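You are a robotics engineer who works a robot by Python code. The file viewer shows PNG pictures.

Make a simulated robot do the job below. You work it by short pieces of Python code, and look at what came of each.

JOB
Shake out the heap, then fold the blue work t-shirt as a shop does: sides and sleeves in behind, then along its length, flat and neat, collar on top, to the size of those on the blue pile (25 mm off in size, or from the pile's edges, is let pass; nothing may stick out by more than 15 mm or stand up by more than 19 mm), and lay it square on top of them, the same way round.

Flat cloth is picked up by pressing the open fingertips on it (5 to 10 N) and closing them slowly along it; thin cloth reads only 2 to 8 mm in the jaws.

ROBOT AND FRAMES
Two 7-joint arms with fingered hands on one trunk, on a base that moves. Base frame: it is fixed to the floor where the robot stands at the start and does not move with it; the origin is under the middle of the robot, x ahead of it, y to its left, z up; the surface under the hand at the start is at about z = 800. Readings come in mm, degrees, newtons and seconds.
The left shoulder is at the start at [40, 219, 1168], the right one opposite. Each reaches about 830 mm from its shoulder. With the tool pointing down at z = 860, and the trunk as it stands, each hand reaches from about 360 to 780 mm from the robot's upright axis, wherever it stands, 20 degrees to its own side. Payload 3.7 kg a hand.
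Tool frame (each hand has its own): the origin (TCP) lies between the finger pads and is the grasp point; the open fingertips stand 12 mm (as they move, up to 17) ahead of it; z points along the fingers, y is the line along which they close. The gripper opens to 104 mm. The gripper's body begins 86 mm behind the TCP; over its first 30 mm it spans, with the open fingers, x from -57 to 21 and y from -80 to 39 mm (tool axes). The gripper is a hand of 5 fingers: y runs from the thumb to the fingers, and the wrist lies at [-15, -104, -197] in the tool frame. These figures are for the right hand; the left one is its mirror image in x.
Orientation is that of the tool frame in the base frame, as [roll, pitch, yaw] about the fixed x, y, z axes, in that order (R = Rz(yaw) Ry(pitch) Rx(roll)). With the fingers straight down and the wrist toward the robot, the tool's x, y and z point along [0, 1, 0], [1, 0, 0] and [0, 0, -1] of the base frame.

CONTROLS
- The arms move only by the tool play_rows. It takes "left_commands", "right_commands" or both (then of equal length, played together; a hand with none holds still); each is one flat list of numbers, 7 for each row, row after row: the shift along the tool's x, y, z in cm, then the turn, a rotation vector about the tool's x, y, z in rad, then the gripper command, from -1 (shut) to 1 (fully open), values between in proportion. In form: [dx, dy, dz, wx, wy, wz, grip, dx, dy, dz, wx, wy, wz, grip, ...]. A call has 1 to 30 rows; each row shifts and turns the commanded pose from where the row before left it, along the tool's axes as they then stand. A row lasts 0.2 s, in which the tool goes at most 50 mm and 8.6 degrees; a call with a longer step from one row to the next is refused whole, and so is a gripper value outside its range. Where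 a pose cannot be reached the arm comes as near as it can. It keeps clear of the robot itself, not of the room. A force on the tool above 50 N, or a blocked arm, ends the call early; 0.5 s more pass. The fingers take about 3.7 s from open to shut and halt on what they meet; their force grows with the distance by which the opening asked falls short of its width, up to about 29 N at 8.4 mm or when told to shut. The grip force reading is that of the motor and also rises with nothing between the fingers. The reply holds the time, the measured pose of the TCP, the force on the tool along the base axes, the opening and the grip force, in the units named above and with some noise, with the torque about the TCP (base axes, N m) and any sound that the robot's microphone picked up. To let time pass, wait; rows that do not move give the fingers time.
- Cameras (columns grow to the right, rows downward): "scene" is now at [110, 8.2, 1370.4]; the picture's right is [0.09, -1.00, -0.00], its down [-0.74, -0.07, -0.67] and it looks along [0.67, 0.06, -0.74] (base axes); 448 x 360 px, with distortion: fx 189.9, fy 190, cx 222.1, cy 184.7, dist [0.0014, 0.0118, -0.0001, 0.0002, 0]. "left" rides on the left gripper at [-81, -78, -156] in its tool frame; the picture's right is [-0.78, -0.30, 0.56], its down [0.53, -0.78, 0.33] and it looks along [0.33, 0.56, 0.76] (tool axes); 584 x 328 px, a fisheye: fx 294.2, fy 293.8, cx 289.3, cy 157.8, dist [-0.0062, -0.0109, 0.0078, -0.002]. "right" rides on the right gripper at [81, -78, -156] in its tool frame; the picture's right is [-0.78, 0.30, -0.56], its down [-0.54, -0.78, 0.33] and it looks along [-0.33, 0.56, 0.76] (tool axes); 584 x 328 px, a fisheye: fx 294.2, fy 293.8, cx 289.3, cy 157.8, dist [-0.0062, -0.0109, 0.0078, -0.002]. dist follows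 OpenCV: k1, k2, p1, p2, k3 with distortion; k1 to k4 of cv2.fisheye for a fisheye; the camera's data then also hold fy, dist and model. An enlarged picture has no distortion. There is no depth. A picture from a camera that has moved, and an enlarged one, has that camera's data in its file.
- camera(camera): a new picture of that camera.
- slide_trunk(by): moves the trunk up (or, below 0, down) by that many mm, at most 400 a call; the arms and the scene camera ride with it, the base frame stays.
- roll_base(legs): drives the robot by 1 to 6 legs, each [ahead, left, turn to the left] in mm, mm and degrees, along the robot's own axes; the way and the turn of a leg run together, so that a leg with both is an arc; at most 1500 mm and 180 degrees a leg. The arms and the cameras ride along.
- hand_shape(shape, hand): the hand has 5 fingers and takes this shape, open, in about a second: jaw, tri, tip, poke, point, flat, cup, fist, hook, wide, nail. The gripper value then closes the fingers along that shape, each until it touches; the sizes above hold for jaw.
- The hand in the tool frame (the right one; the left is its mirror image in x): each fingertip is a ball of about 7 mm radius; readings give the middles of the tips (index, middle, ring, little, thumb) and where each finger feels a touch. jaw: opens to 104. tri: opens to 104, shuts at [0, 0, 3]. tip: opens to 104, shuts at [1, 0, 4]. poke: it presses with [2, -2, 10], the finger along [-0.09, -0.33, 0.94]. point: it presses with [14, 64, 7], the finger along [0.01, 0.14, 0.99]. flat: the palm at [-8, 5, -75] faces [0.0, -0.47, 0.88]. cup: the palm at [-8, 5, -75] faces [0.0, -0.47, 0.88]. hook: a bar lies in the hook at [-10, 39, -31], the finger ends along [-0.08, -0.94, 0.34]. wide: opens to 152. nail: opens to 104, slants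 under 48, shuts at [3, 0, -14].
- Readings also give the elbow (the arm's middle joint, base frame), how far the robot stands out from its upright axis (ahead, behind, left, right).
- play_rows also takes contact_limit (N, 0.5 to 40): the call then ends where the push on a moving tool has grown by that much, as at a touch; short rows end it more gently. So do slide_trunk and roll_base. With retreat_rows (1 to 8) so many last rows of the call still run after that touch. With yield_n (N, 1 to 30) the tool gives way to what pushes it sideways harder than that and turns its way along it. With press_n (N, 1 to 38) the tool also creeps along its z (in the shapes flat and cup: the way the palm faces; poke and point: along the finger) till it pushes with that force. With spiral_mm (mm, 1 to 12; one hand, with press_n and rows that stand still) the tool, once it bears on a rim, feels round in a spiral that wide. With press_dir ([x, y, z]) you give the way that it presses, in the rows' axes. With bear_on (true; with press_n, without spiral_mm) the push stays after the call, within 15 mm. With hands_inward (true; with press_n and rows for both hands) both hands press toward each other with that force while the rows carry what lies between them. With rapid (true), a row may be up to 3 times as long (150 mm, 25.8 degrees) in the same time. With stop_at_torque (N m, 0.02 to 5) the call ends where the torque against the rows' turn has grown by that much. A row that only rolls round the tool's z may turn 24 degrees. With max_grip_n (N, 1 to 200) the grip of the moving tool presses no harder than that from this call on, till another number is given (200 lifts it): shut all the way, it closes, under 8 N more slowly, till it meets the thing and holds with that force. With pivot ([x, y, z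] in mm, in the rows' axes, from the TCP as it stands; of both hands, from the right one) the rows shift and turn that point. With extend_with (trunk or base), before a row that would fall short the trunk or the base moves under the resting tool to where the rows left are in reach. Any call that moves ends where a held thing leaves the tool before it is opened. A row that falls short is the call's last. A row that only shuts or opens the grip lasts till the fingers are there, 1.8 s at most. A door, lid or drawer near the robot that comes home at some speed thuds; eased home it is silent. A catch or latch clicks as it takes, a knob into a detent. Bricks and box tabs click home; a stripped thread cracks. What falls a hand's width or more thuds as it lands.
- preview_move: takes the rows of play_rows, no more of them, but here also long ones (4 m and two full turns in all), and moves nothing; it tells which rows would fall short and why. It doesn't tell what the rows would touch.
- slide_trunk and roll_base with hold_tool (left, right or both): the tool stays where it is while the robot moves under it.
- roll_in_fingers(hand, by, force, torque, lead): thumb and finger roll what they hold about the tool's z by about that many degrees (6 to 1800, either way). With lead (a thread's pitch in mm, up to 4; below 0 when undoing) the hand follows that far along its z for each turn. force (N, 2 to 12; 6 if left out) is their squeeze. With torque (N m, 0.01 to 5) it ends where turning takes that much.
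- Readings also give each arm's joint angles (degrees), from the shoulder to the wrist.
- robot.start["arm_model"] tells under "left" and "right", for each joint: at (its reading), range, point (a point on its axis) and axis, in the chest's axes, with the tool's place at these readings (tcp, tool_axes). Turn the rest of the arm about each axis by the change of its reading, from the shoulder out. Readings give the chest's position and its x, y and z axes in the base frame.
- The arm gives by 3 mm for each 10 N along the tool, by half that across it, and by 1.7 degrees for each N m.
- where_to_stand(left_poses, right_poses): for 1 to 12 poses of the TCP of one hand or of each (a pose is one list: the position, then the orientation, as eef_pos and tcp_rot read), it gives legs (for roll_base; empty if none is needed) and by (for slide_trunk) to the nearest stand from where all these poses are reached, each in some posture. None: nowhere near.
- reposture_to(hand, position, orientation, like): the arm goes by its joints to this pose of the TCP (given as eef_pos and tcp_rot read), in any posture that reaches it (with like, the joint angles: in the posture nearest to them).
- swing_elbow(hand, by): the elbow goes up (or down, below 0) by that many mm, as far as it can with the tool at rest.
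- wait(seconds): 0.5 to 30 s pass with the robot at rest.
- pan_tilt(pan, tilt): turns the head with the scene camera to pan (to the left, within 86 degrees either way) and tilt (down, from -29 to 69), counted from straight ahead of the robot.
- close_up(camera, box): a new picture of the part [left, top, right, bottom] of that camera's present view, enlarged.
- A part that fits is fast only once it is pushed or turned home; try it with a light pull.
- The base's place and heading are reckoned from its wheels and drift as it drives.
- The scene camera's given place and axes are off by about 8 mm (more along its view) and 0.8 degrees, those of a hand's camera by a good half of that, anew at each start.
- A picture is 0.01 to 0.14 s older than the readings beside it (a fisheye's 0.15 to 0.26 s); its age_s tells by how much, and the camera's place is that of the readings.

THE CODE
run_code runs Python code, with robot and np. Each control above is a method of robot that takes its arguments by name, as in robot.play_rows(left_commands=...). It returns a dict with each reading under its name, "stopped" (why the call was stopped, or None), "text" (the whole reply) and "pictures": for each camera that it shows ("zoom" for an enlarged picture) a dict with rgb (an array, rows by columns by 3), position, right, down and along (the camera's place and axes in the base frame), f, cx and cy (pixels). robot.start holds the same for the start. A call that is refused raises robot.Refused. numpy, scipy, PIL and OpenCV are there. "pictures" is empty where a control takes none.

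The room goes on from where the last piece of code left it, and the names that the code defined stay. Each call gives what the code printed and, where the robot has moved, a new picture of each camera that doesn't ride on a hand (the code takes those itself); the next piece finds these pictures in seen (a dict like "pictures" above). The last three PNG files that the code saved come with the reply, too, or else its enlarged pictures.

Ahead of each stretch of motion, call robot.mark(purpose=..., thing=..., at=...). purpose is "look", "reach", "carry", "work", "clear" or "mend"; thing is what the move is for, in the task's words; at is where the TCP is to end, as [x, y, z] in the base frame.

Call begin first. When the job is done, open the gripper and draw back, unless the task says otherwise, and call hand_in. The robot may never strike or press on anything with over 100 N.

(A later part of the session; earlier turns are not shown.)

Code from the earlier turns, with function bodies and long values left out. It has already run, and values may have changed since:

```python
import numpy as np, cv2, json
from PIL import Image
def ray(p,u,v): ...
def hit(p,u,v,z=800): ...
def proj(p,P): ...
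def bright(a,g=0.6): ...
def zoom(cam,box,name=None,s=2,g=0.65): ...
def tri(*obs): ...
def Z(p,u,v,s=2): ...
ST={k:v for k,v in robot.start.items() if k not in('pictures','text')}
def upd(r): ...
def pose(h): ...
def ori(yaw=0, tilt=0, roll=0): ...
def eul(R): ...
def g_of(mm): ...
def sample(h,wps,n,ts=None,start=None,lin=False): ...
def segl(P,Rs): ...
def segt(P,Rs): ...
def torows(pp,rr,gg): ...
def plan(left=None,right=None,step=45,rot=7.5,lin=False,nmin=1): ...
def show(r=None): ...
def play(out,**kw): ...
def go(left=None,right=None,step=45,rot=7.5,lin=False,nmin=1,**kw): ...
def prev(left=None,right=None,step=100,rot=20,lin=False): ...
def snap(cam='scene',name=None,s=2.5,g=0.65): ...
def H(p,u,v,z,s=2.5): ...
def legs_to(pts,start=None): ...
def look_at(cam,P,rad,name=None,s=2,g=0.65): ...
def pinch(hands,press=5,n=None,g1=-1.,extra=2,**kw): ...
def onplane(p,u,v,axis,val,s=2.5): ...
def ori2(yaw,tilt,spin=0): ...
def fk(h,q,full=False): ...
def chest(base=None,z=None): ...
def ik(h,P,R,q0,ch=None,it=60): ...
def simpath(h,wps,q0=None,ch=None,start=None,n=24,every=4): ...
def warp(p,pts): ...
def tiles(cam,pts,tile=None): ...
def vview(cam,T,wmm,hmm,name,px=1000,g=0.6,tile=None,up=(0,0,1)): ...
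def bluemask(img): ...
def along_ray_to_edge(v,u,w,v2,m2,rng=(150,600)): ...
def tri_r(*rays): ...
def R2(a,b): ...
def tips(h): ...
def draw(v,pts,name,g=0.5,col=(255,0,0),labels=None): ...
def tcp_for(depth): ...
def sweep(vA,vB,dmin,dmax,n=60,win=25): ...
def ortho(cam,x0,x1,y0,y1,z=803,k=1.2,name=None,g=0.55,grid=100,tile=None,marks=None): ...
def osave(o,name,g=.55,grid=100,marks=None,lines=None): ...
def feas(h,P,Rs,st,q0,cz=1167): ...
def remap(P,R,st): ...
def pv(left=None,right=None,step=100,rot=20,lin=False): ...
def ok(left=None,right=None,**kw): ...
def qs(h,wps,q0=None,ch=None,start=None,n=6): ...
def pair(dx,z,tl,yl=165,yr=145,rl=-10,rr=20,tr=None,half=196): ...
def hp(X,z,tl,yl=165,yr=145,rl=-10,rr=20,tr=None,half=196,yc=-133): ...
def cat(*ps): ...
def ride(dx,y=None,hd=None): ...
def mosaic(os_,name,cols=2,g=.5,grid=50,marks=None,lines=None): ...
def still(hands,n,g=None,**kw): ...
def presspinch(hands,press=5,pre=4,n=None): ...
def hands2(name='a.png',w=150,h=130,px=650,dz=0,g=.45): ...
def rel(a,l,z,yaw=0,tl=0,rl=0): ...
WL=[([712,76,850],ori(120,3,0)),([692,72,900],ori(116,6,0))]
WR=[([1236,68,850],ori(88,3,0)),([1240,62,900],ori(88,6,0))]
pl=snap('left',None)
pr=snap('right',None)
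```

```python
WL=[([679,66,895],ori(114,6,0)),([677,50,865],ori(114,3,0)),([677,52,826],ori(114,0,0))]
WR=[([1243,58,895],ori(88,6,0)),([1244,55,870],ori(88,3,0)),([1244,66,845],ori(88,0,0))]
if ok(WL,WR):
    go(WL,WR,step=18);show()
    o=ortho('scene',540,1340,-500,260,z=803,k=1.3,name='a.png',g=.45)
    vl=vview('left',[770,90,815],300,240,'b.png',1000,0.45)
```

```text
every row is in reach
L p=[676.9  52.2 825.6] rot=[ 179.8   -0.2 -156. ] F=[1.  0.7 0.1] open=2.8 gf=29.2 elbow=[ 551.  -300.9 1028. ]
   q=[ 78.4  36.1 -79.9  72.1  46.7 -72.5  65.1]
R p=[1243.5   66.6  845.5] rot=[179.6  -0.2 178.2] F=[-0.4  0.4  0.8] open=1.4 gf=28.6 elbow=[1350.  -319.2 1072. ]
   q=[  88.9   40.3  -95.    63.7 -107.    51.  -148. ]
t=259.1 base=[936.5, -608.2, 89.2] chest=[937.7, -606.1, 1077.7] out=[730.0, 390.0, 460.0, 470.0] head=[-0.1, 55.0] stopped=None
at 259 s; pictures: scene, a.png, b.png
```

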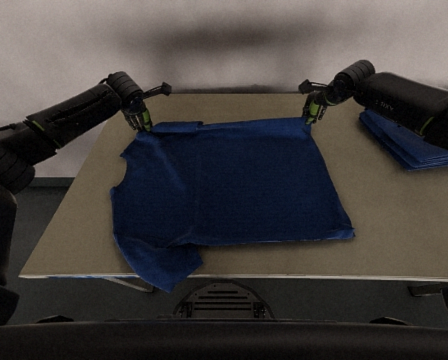

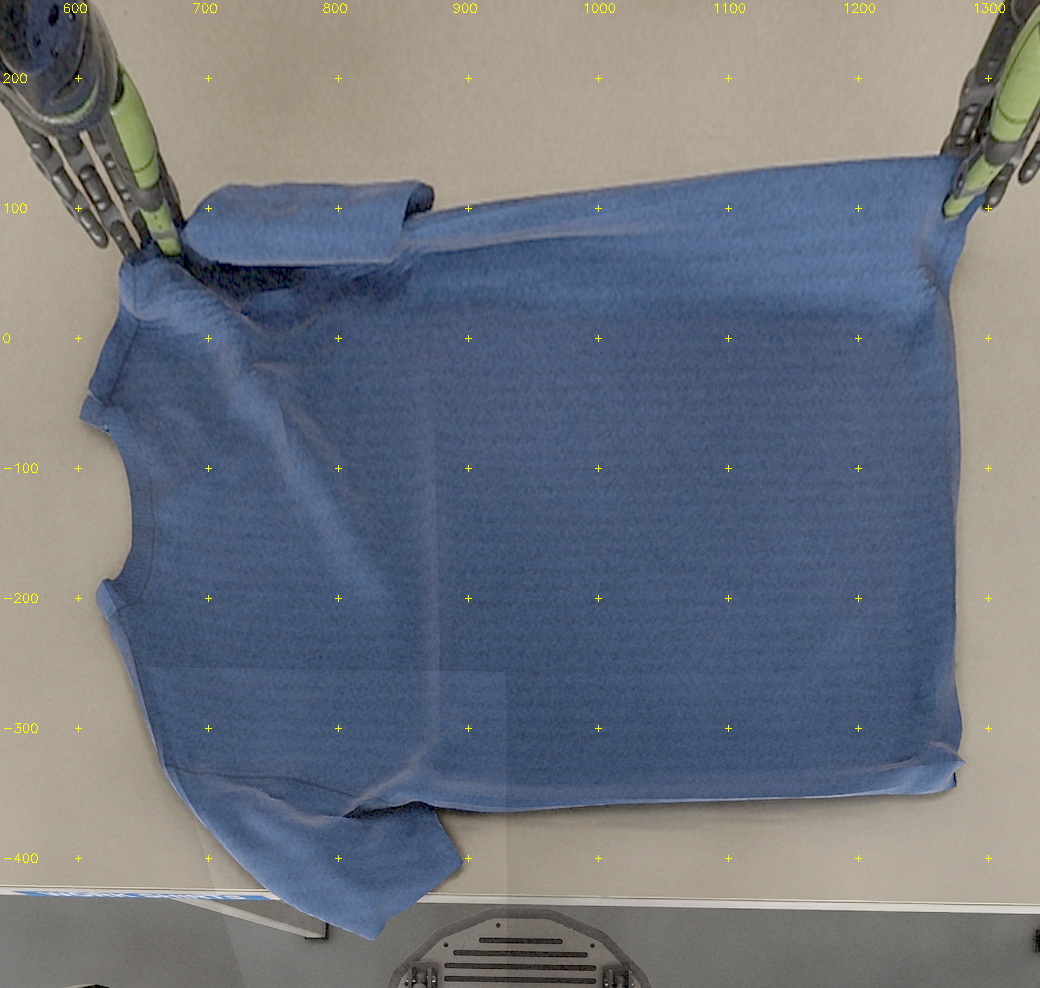

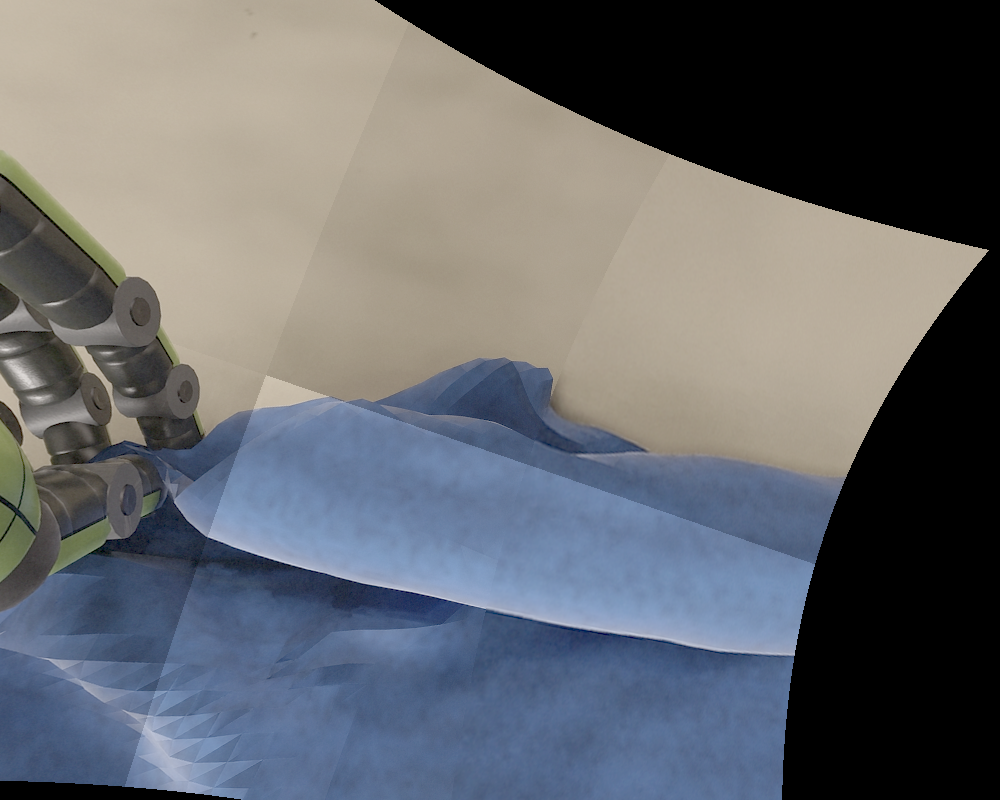

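```python
print(hit(vl,500,365,810),hit(vl,552,385,803),hit(vl,645,450,803))
robot.mark(purpose='reach',thing='cuff of the far sleeve',at=[785,115,812])
go([([677,52,828],None,g_of(40))],nmin=7)
WL=[([680,56,870],ori(112,0,0),g_of(44)),([740,105,890],ori(92,3,0),g_of(46)),([780,122,880],ori(75,3,0),g_of(46))]
print(qs('left',WL+[([785,125,810],ori(75,0,0))]))
if ok(WL):
    go(WL,step=35);show()
    vl=vview('left',[790,100,815],260,220,'b.png',1000,0.45)
    vs=vview('scene',[790,90,815],320,200,'a.png',1000,0.45,tile=60)
```

```text
[767.6 104.4 810. ] [784.9 103.6 803. ] [816.2  86.2 803. ]
['[82, 35, -78, 71, 50, -75, 60] e0 elb[554, -297, 1046]', '[84, 26, -77, 56, 57, -62, 36] e0 elb[601, -273, 1054]', '[83, 19, -73, 43, 68, -56, 10] e0 elb[638, -261, 1049]', '[79, 12, -73, 30, 70, -51, 3] e0 elb[674, -257, 1024]']
every row is in reach
L p=[780.5 121.6 879.8] rot=[177.2   0.  164.8] F=[0.1 0.8 0.2] open=44.9 gf=0.0 elbow=[ 633.  -261.9 1048.1]
   q=[ 83.4  19.7 -72.7  45.   67.9 -56.7  10.8]
R p=[1244.5   66.9  845.5] rot=[179.6  -0.2 178.2] F=[0.1 0.3 0.1] open=1.4 gf=29.6 elbow=[1350.  -320.1 1071.1]
   q=[  89.    40.3  -94.9   63.7 -106.9   51.1 -148.2]
t=265.1 base=[936.5, -608.2, 89.2] chest=[938.0, -605.9, 1076.4] out=[800.0, 390.0, 380.0, 470.0] head=[-0.1, 55.0] stopped=None
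at 265 s; pictures: scene, b.png, a.png
```

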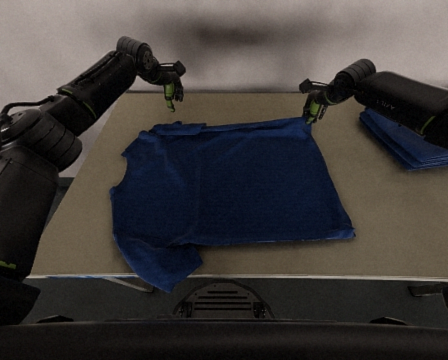

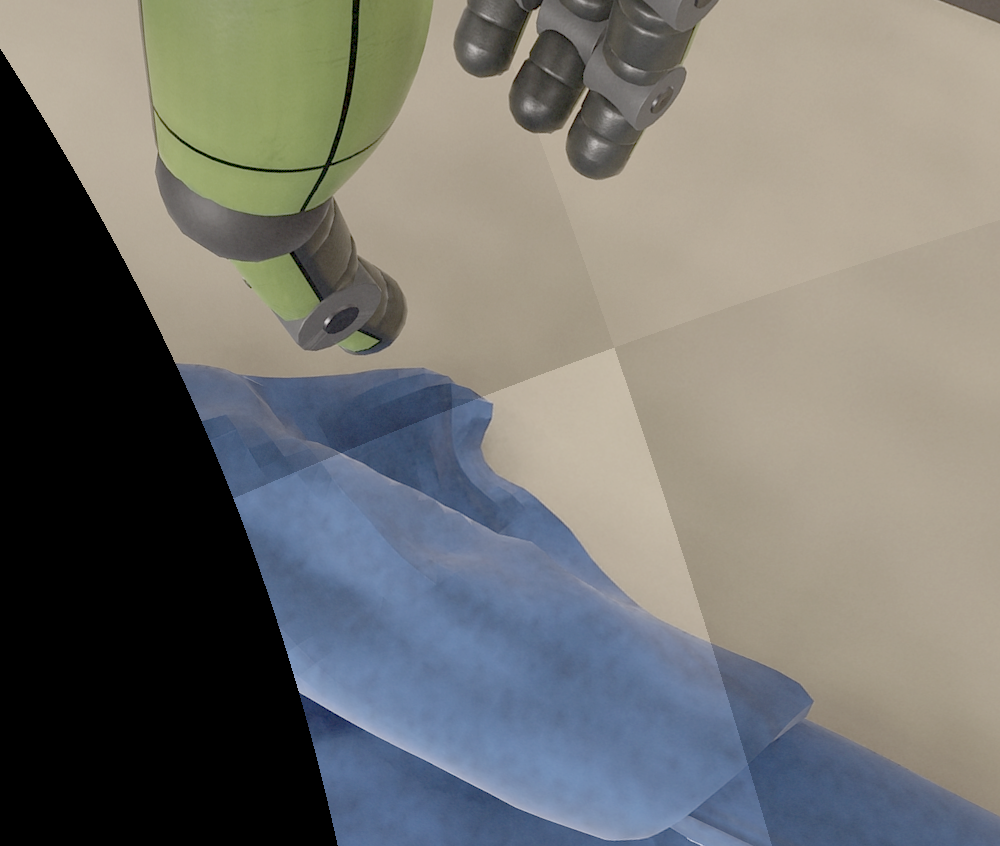

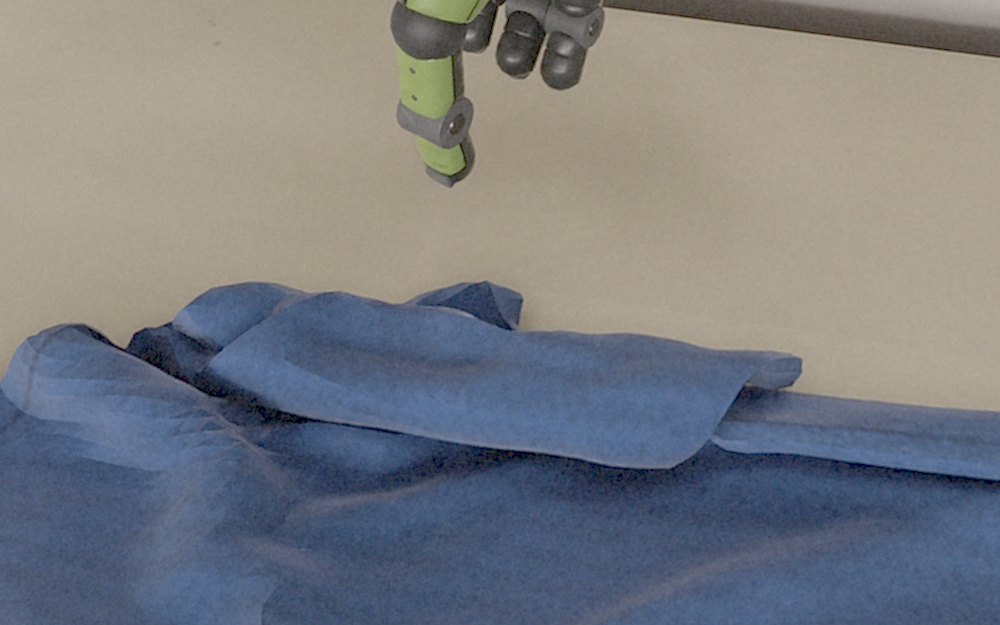

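```python
print('corner',tri((vl,491,403),(vs,521,294)))
print('bump',tri((vl,450,380),(vs,487,282)))
print('crest',tri((vl,530,543),(vs,520,330)))
print('crest2',tri((vl,335,455),(vs,340,293)))
print('uac',tri((vl,812,703),(vs,801,360)))
oa=ortho('left',680,900,20,160,z=808,k=4.5,name='a.png',grid=20,g=.45)
print(oa['cam'])
```

```text
corner (array([789.1, 104.6, 813.2]), [4.3, 4.3])
bump (array([777.9, 103. , 817.6]), [4.6, 4.6])
crest (array([807.1,  72.3, 823.4]), [6.1, 6.1])
crest2 (array([752.4,  68.5, 827.2]), [9.0, 9.0])
uac (array([886.3,  71.9, 826.4]), [2.4, 2.4])
[ 836.2   17.8 1031.3]
at 265 s; pictures: a.png
```

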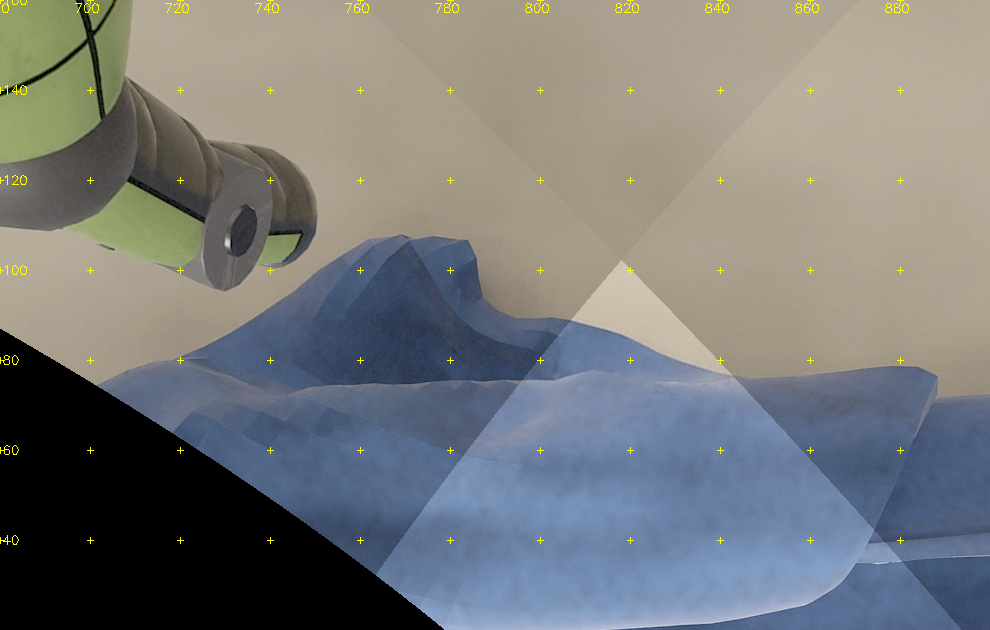

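```python
Rg=ori(74,0,0)
go([([779,103,850],Rg,g_of(32)),([779,102,816],Rg,g_of(30))],step=16)
presspinch(['left'],5);show()
robot.mark(purpose='work',thing='far sleeve: draw it out flat',at=[772,185,830])
WL=[([777,115,840],ori(78,8,0)),([774,150,845],ori(82,20,0)),([772,178,840],ori(85,28,0))]
WR=[([1244,70,843],None),([1244,76,838],None),([1244,80,832],None)]
print(qs('left',WL))
if ok(WL,WR):
    go(WL,WR,step=20);show()
    o=ortho('scene',540,1340,-500,260,z=803,k=1.3,name='a.png',g=.45)
    vl=vview('left',[780,130,820],300,240,'b.png',900,0.45)
```

```text
L p=[778.8 103.2 809.6] rot=[179.8   0.1 164. ] F=[1.4 0.  4.1] open=3.6 gf=29.1 elbow=[ 625.2 -269.  1017. ]
   q=[ 77.6  21.2 -75.5  47.5  67.5 -52.6  12.2]
R p=[1244.6   66.9  845.4] rot=[179.6  -0.2 178.2] F=[-0.2  0.6  0.4] open=1.4 gf=28.9 elbow=[1350.  -318.9 1071. ]
   q=[  89.    40.2  -94.9   63.5 -106.8   51.1 -148.3]
t=269.9 base=[936.5, -608.2, 89.2] chest=[938.2, -606.4, 1076.5] out=[760.0, 390.0, 390.0, 470.0] head=[-0.1, 55.0] stopped=None
['[78, 25, -76, 55, 60, -48, 23] e0 elb[609, -275, 1021]', '[76, 24, -76, 54, 45, -37, 37] e0 elb[611, -277, 1008]', '[73, 21, -74, 48, 30, -29, 48] e0 elb[629, -275, 992]']
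every row is in reach
L p=[772.5 177.2 836.8] rot=[152.1  -0.4 175.1] F=[-0.2  0.2  0. ] open=0.2 gf=29.3 elbow=[ 625.2 -277.   986.9]
   q=[ 71.6  21.3 -72.6  50.2  27.2 -31.   48.3]
R p=[1244.2   79.6  831.8] rot=[179.6  -0.2 178.1] F=[0.  0.1 0.8] open=1.4 gf=29.3 elbow=[1337.1 -310.  1063.1]
   q=[  87.3   37.4  -94.5   58.2 -105.8   49.3 -150.7]
t=273.0 base=[936.5, -608.2, 89.2] chest=[938.0, -605.8, 1076.5] out=[820.0, 390.0, 390.0, 460.0] head=[-0.1, 55.0] stopped=None
at 273 s; pictures: scene, a.png, b.png
```

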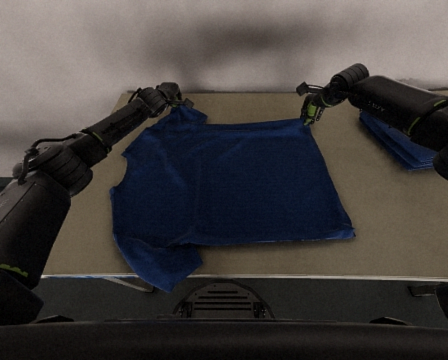

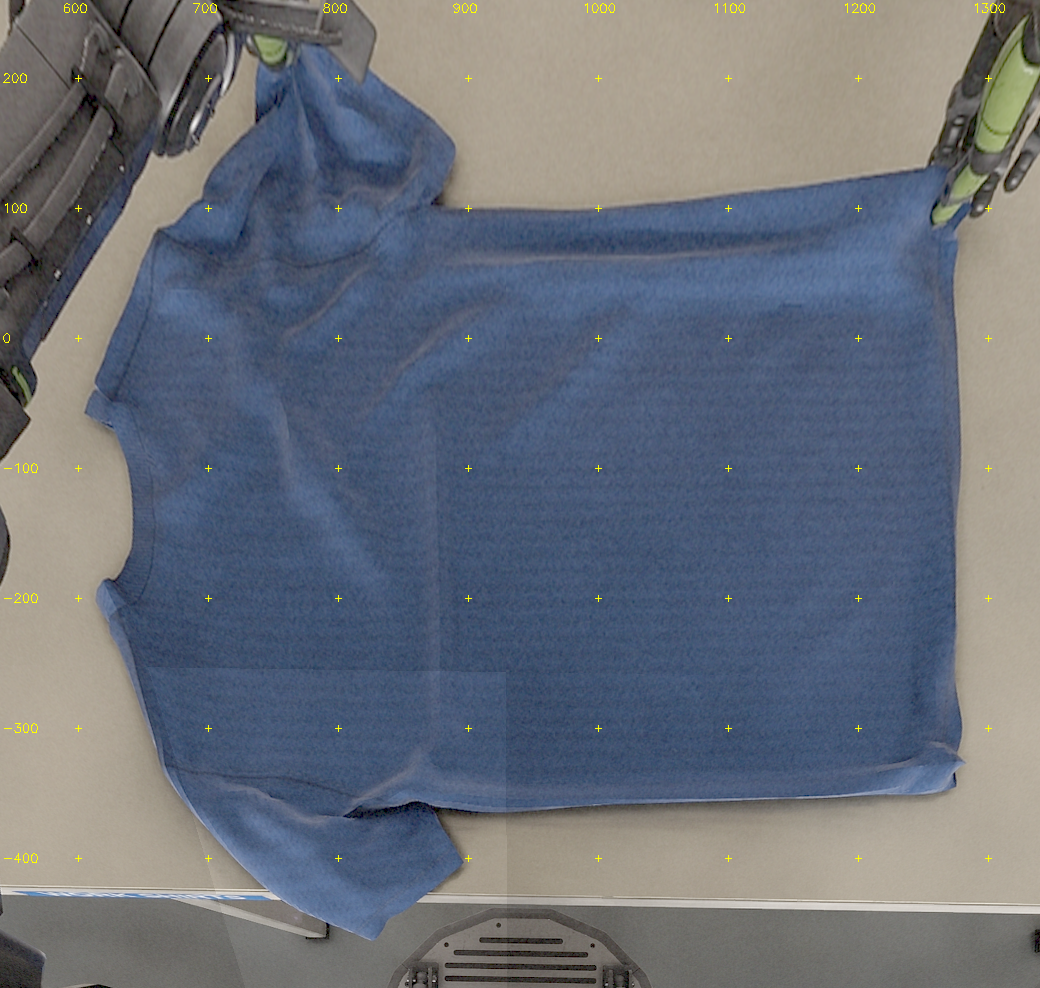

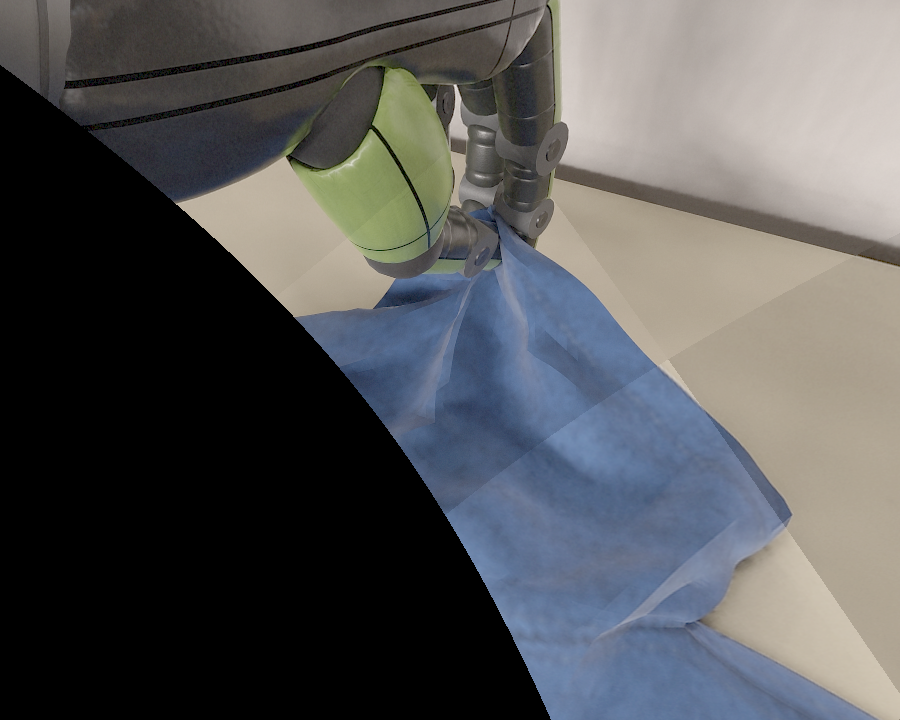

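```python
WL=[([778,208,834],ori(84,34,0))]
WR=[([1244,96,828],ori(88,4,0))]
if ok(WL,WR):
    go(WL,WR,step=10);show()
    o=ortho('scene',540,1340,-500,260,z=803,k=1.3,name='a.png',g=.45)
    vl=vview('left',[780,150,820],300,240,'b.png',900,0.45)
```

```text
every row is in reach
L p=[777.4 208.5 834.6] rot=[145.9   0.3 174.1] F=[-0.1  0.  -0.2] open=0.2 gf=28.7 elbow=[ 661.  -268.9  983.2]
   q=[ 71.1  14.5 -70.1  35.3  21.3 -17.9  49.5]
R p=[1243.7   95.8  827.3] rot=[176.3   0.1 178.3] F=[0.1 0.1 0.5] open=1.4 gf=28.7 elbow=[1330.  -306.1 1058. ]
   q=[  86.2   36.   -94.6   55.7 -107.9   45.3 -150.3]
t=274.4 base=[936.5, -608.2, 89.2] chest=[938.4, -605.7, 1076.5] out=[840.0, 390.0, 350.0, 450.0] head=[-0.1, 55.0] stopped=None
at 275 s; pictures: scene, a.png, b.png
```

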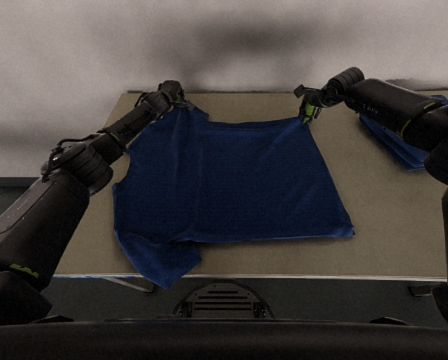

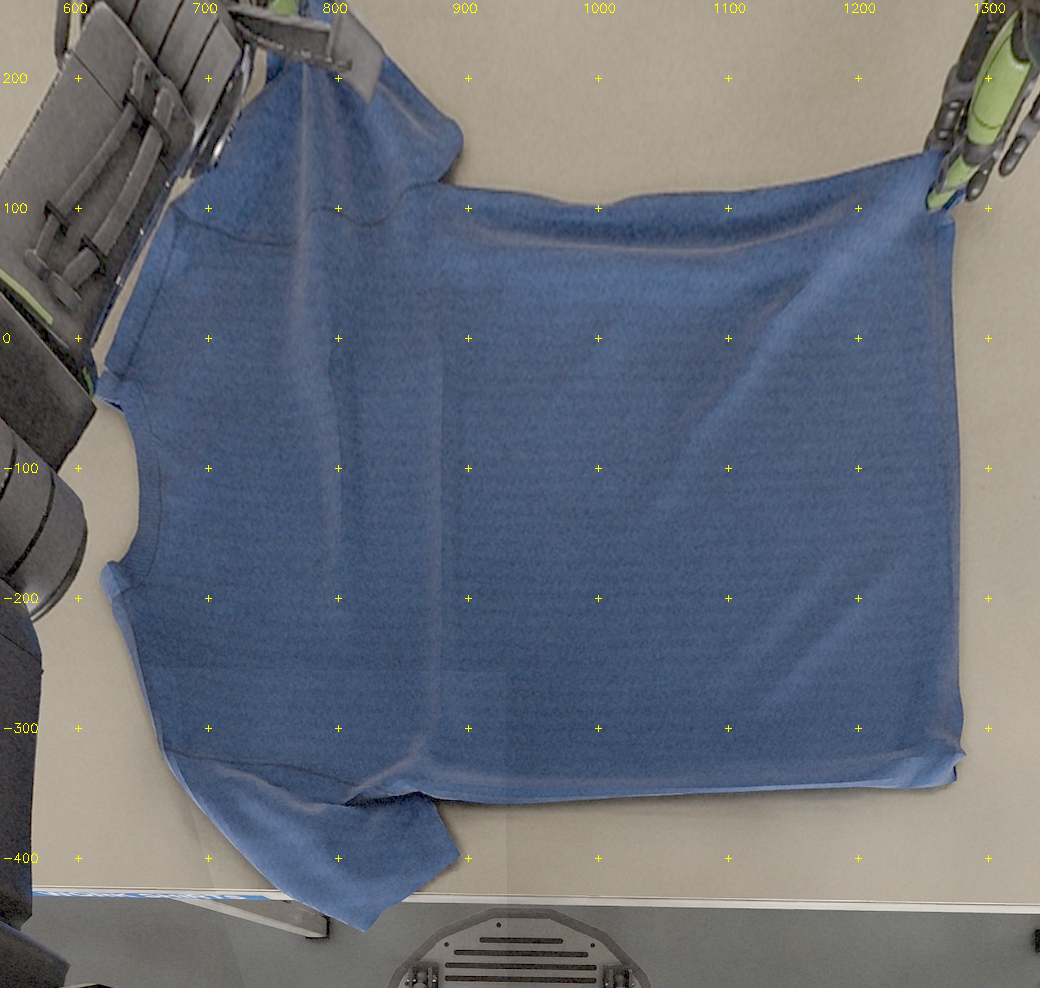

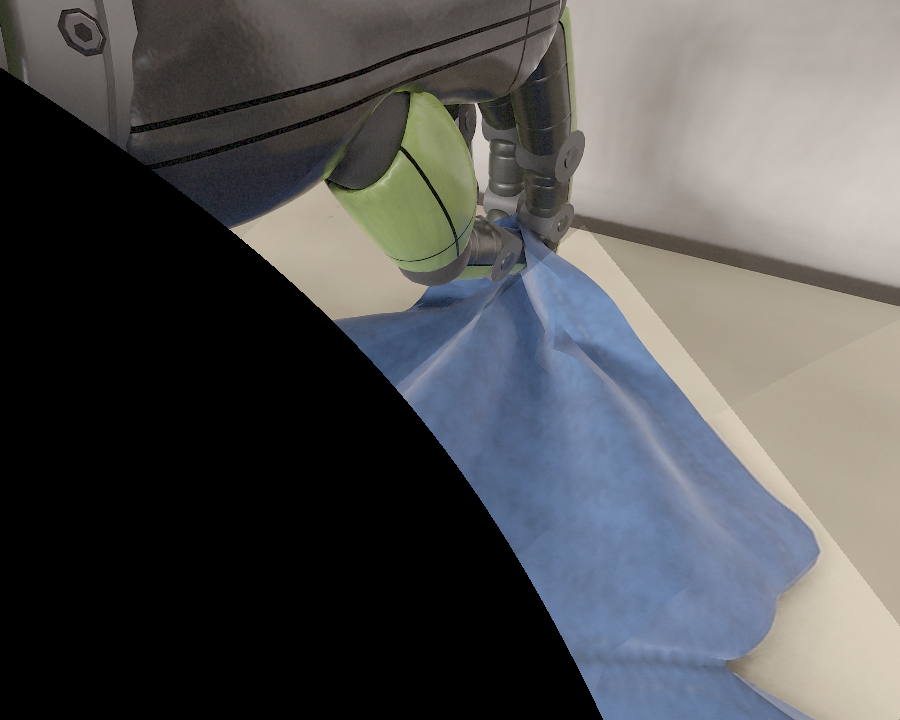

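```python
robot.mark(purpose='work',thing='far side and sleeve: fold in behind',at=[778,-160,830])
WL=[([778,165,880],ori(84,26,0)),([778,95,932],ori(84,15,0)),([778,15,955],ori(84,10,0)),([778,-70,925],ori(84,10,0)),([778,-135,862],ori(84,12,0))]
WR=[([1245,83,845],ori(88,4,0)),([1245,55,864],ori(88,5,0)),([1245,22,874],ori(88,8,0)),([1245,-10,864],ori(88,10,0)),([1245,-35,842],ori(88,12,0))]
print('\n'.join(qs('left',WL+[([778,-170,828],ori(84,15,0))])))
if ok(WL,WR):
    go(WL,WR,step=28);show()
    o=ortho('scene',540,1340,-500,160,z=808,k=1.4,name='a.png',g=.45)
    hands2('b.png',w=260,h=220,dz=-25)
```

```text
[76, 24, -73, 56, 35, -37, 44] e0 elb[613, -275, 1010]
[82, 31, -73, 73, 48, -58, 41] e0 elb[574, -286, 1045]
[84, 39, -71, 93, 52, -72, 48] e0 elb[536, -308, 1057]
[79, 49, -72, 115, 47, -77, 60] e0 elb[497, -343, 1042]
[70, 55, -77, 130, 33, -77, 71] e0 elb[473, -376, 1013]
[62, 58, -80, 137, 19, -77, 78] e0 elb[464, -397, 994]
every row is in reach
L p=[ 778.4 -136.7  862. ] rot=[168.3  -0.1 173.8] F=[0.  0.7 0.4] open=0.2 gf=29.1 elbow=[ 472.1 -376.1 1016. ]
   q=[ 70.6  55.1 -77.5 130.4  33.4 -76.8  72. ]
R p=[1244.4  -35.7  842.4] rot=[168.2  -0.3 177.8] F=[0.2 0.4 1. ] open=1.4 gf=28.5 elbow=[1429.9 -409.8 1063.2]
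   q=[  85.6   62.3  -96.   103.9 -137.1   49.9 -117.1]
t=278.5 base=[936.5, -608.2, 89.2] chest=[937.6, -607.5, 1077.4] out=[620.0, 390.0, 540.0, 560.0] head=[-0.1, 55.0] stopped=None
at 279 s; pictures: scene, a.png, b.png
```

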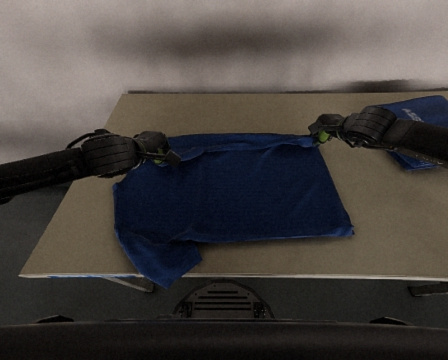

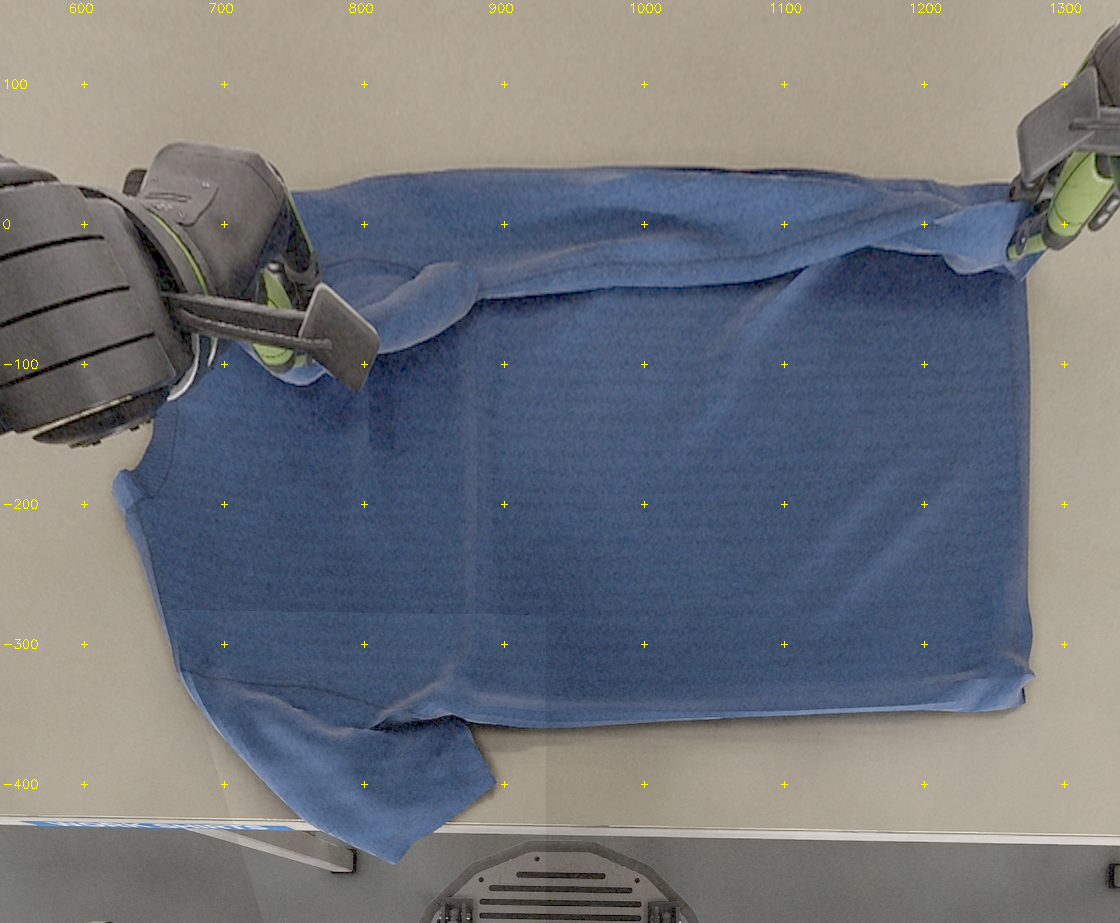

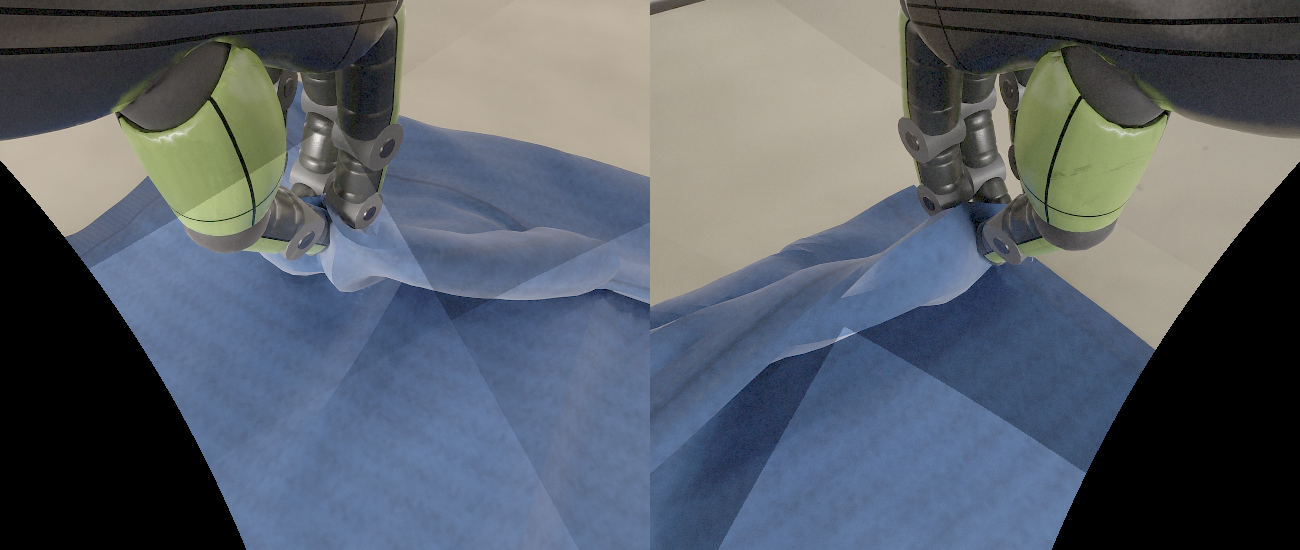

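```python
WL=[([772,-160,848],ori(84,12,0)),([768,-174,832],ori(84,12,0))]
WR=[([1248,-44,836],ori(88,16,0)),([1250,-50,827],ori(88,20,0))]
if ok(WL,WR):
    go(WL,WR,step=14);show()
    o=ortho('scene',540,1340,-400,120,z=810,k=1.5,name='a.png',g=.45)
    ims=[vview('left',[800,-90,815],300,240,None,700)['rgb'],vview('right',[1190,-25,815],300,240,None,700)['rgb']]
    Image.fromarray(bright(np.hstack(ims),.45)).save('b.png')
```

```text
every row is in reach
L p=[ 767.4 -173.3  831.5] rot=[167.8  -0.2 173.9] F=[0.3 0.5 0.3] open=0.2 gf=29.4 elbow=[ 456.1 -400.  1008. ]
   q=[ 66.4  59.8 -81.6 137.   25.5 -75.9  76.9]
R p=[1249.8  -50.   826.2] rot=[159.9   0.1 178. ] F=[0.1 0.2 0.6] open=1.4 gf=29.2 elbow=[1442.  -434.2 1049.8]
   q=[  80.4   66.8  -97.4  110.4 -156.8   46.2 -103.2]
t=279.8 base=[936.5, -608.2, 89.2] chest=[937.8, -608.0, 1075.3] out=[600.0, 390.0, 550.0, 570.0] head=[-0.1, 55.0] stopped=None
at 280 s; pictures: scene, a.png, b.png
```

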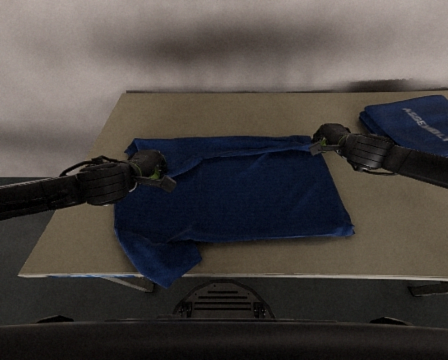

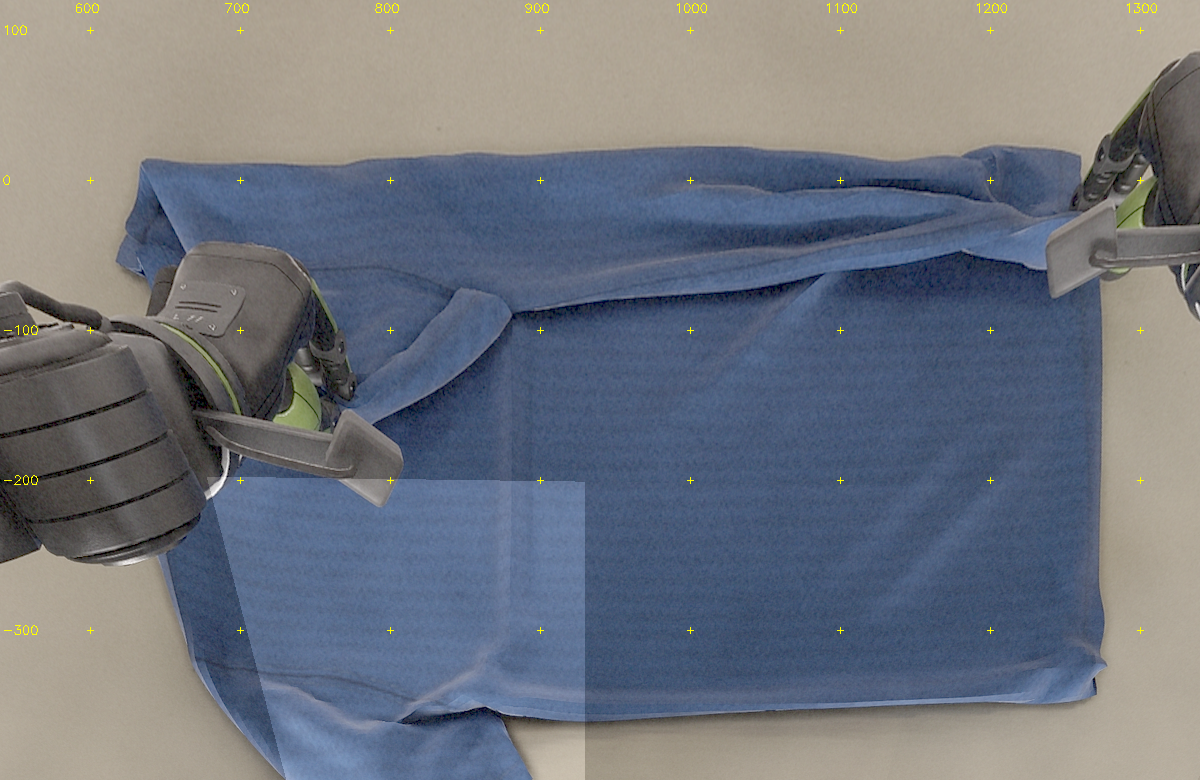

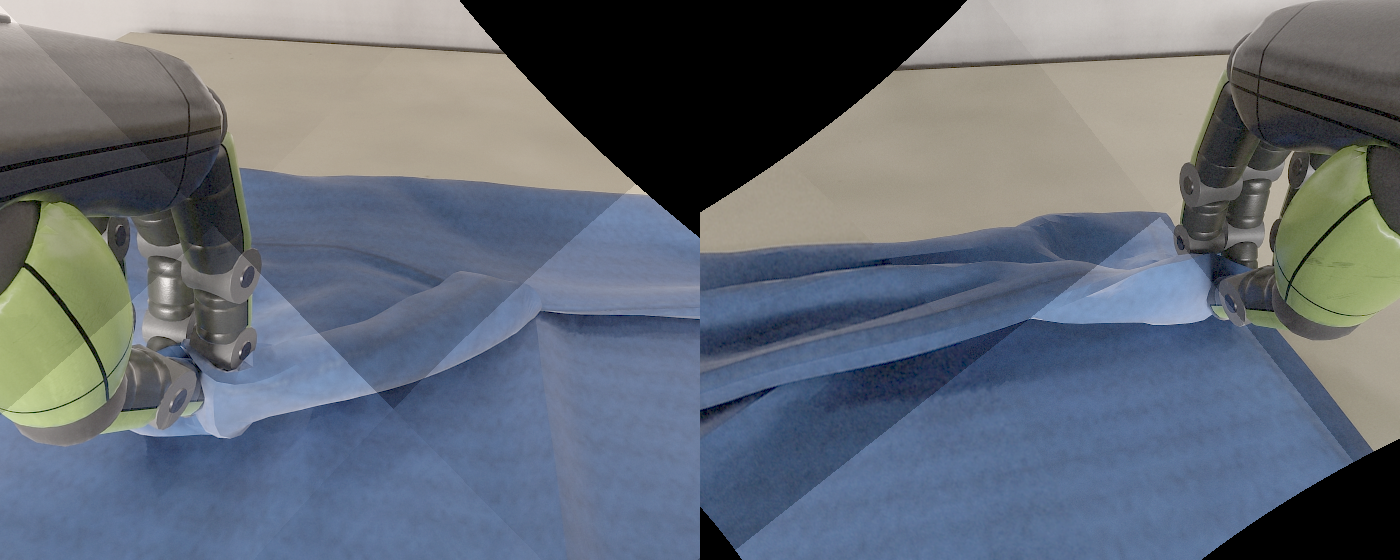

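```python
robot.mark(purpose='clear',thing='far side of the blue work t-shirt',at=[700,-200,930])
go([([771,-184,831],ori(84,6,0),g_of(30))],[([1247,-61,828],ori(88,8,0),g_of(30))],nmin=7)
go([([773,-208,829],ori(84,0,0))],[([1247,-88,826],ori(88,2,0))],step=10)
WL=[([760,-212,880],ori(84,0,0),g_of(36)),([660,-170,960],ori(84,0,0),g_of(44))]
WR=[([1252,-95,880],ori(88,0,0),g_of(36)),([1290,-130,960],ori(88,0,0),g_of(44))]
if ok(WL,WR):
    go(WL,WR);show()
    o=ortho('scene',540,1340,-480,120,z=810,k=1.5,name='a.png',g=.45)
    ims=[vview('left',[800,-90,815],340,260,None,700)['rgb'],vview('right',[1150,-25,815],340,260,None,700)['rgb']]
    Image.fromarray(bright(np.hstack(ims),.45)).save('b.png')
```

```text
every row is in reach
L p=[ 660.6 -170.5  960. ] rot=[179.9   0.2 173.9] F=[0.7 0.3 0.4] open=43.0 gf=0.0 elbow=[ 420.1 -457.  1074. ]
   q=[ 83.4  73.9 -65.1 125.6  72.9 -79.9  45.9]
R p=[1289.3 -129.7  960. ] rot=[-180.     0.3  178. ] F=[0.1 0.4 0.7] open=43.9 gf=0.1 elbow=[1459.1 -475.  1101. ]
   q=[ 103.    74.7  -89.4  112.2 -105.7   72.3 -139.1]
t=284.8 base=[936.5, -608.2, 89.2] chest=[937.7, -607.9, 1077.0] out=[550.0, 390.0, 590.0, 590.0] head=[-0.1, 55.0] stopped=None
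at 285 s; pictures: scene, a.png, b.png
```

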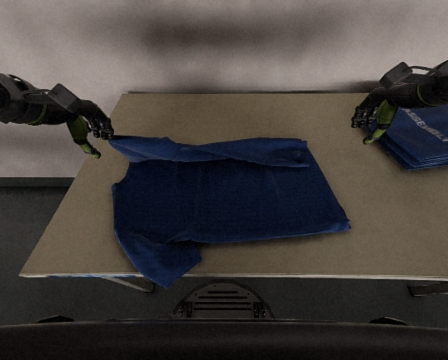

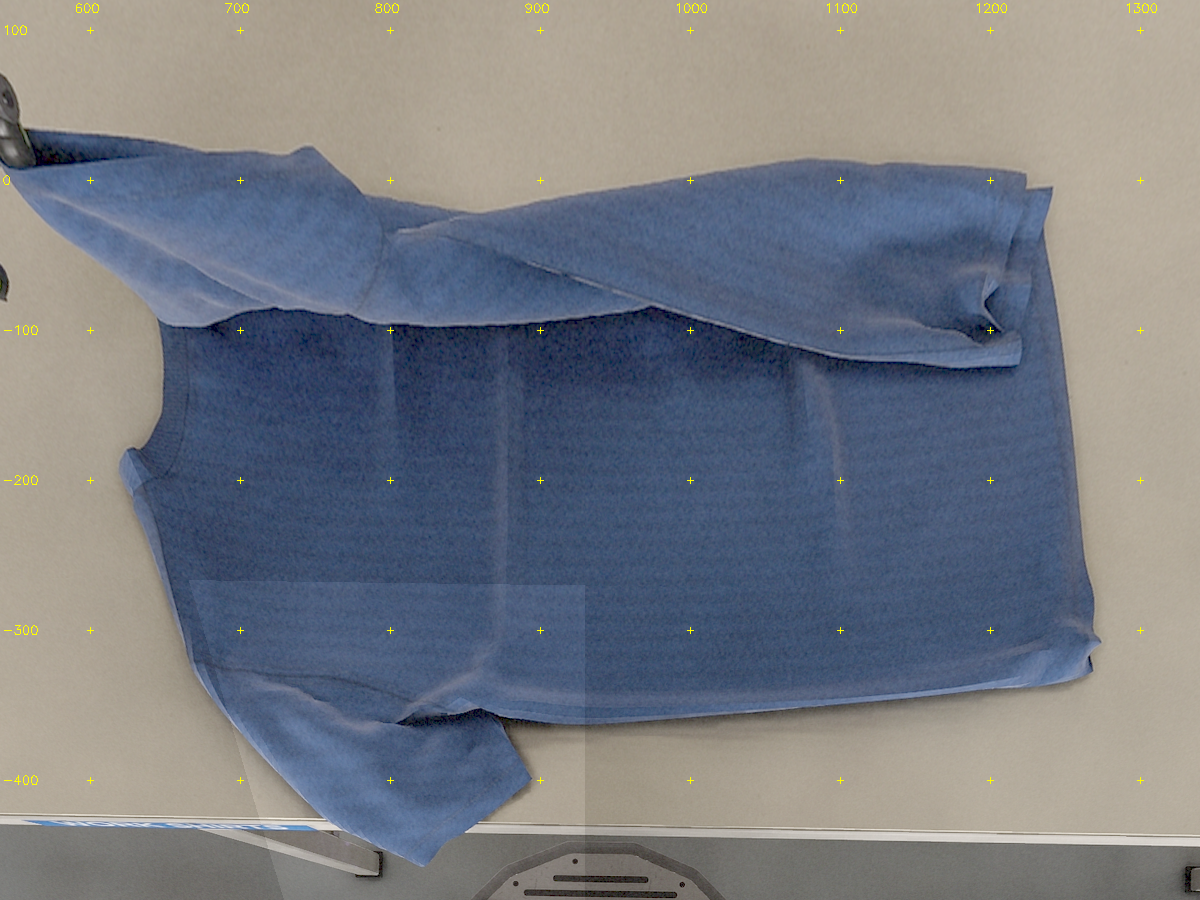

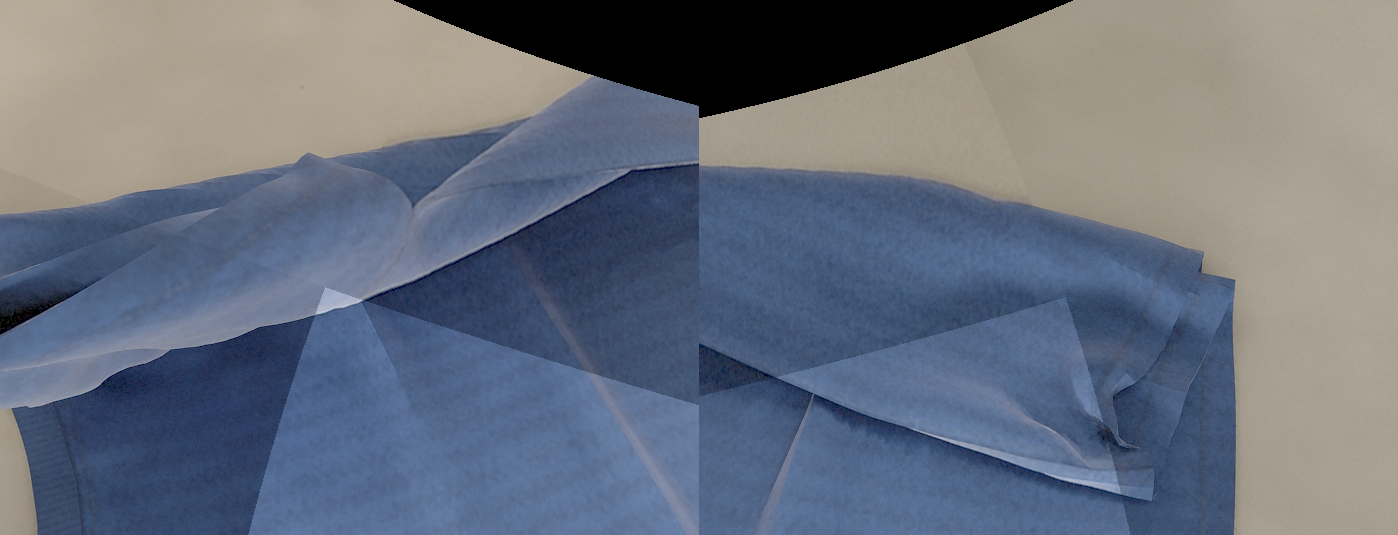

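```python
P=tips('left');print(P,ST.get('left_touch'))
vl=vview('left',P[:3].mean(0)+[10,-10,-15],170,150,'a.png',900,0.45)
vs=vview('scene',P[:3].mean(0)+[10,-10,-15],220,180,'b.png',900,0.45,tile=60)
```

```text
[[ 669.9 -141.1  956.2]
 [ 652.9 -141.   956. ]
 [ 635.8 -137.6  960.3]
 [ 621.4 -134.8  971.5]
 [ 657.8 -199.4  956.7]] [[-9.5, 6.4, 10.7], None, None, None, None]
at 285 s; pictures: a.png, b.png
```

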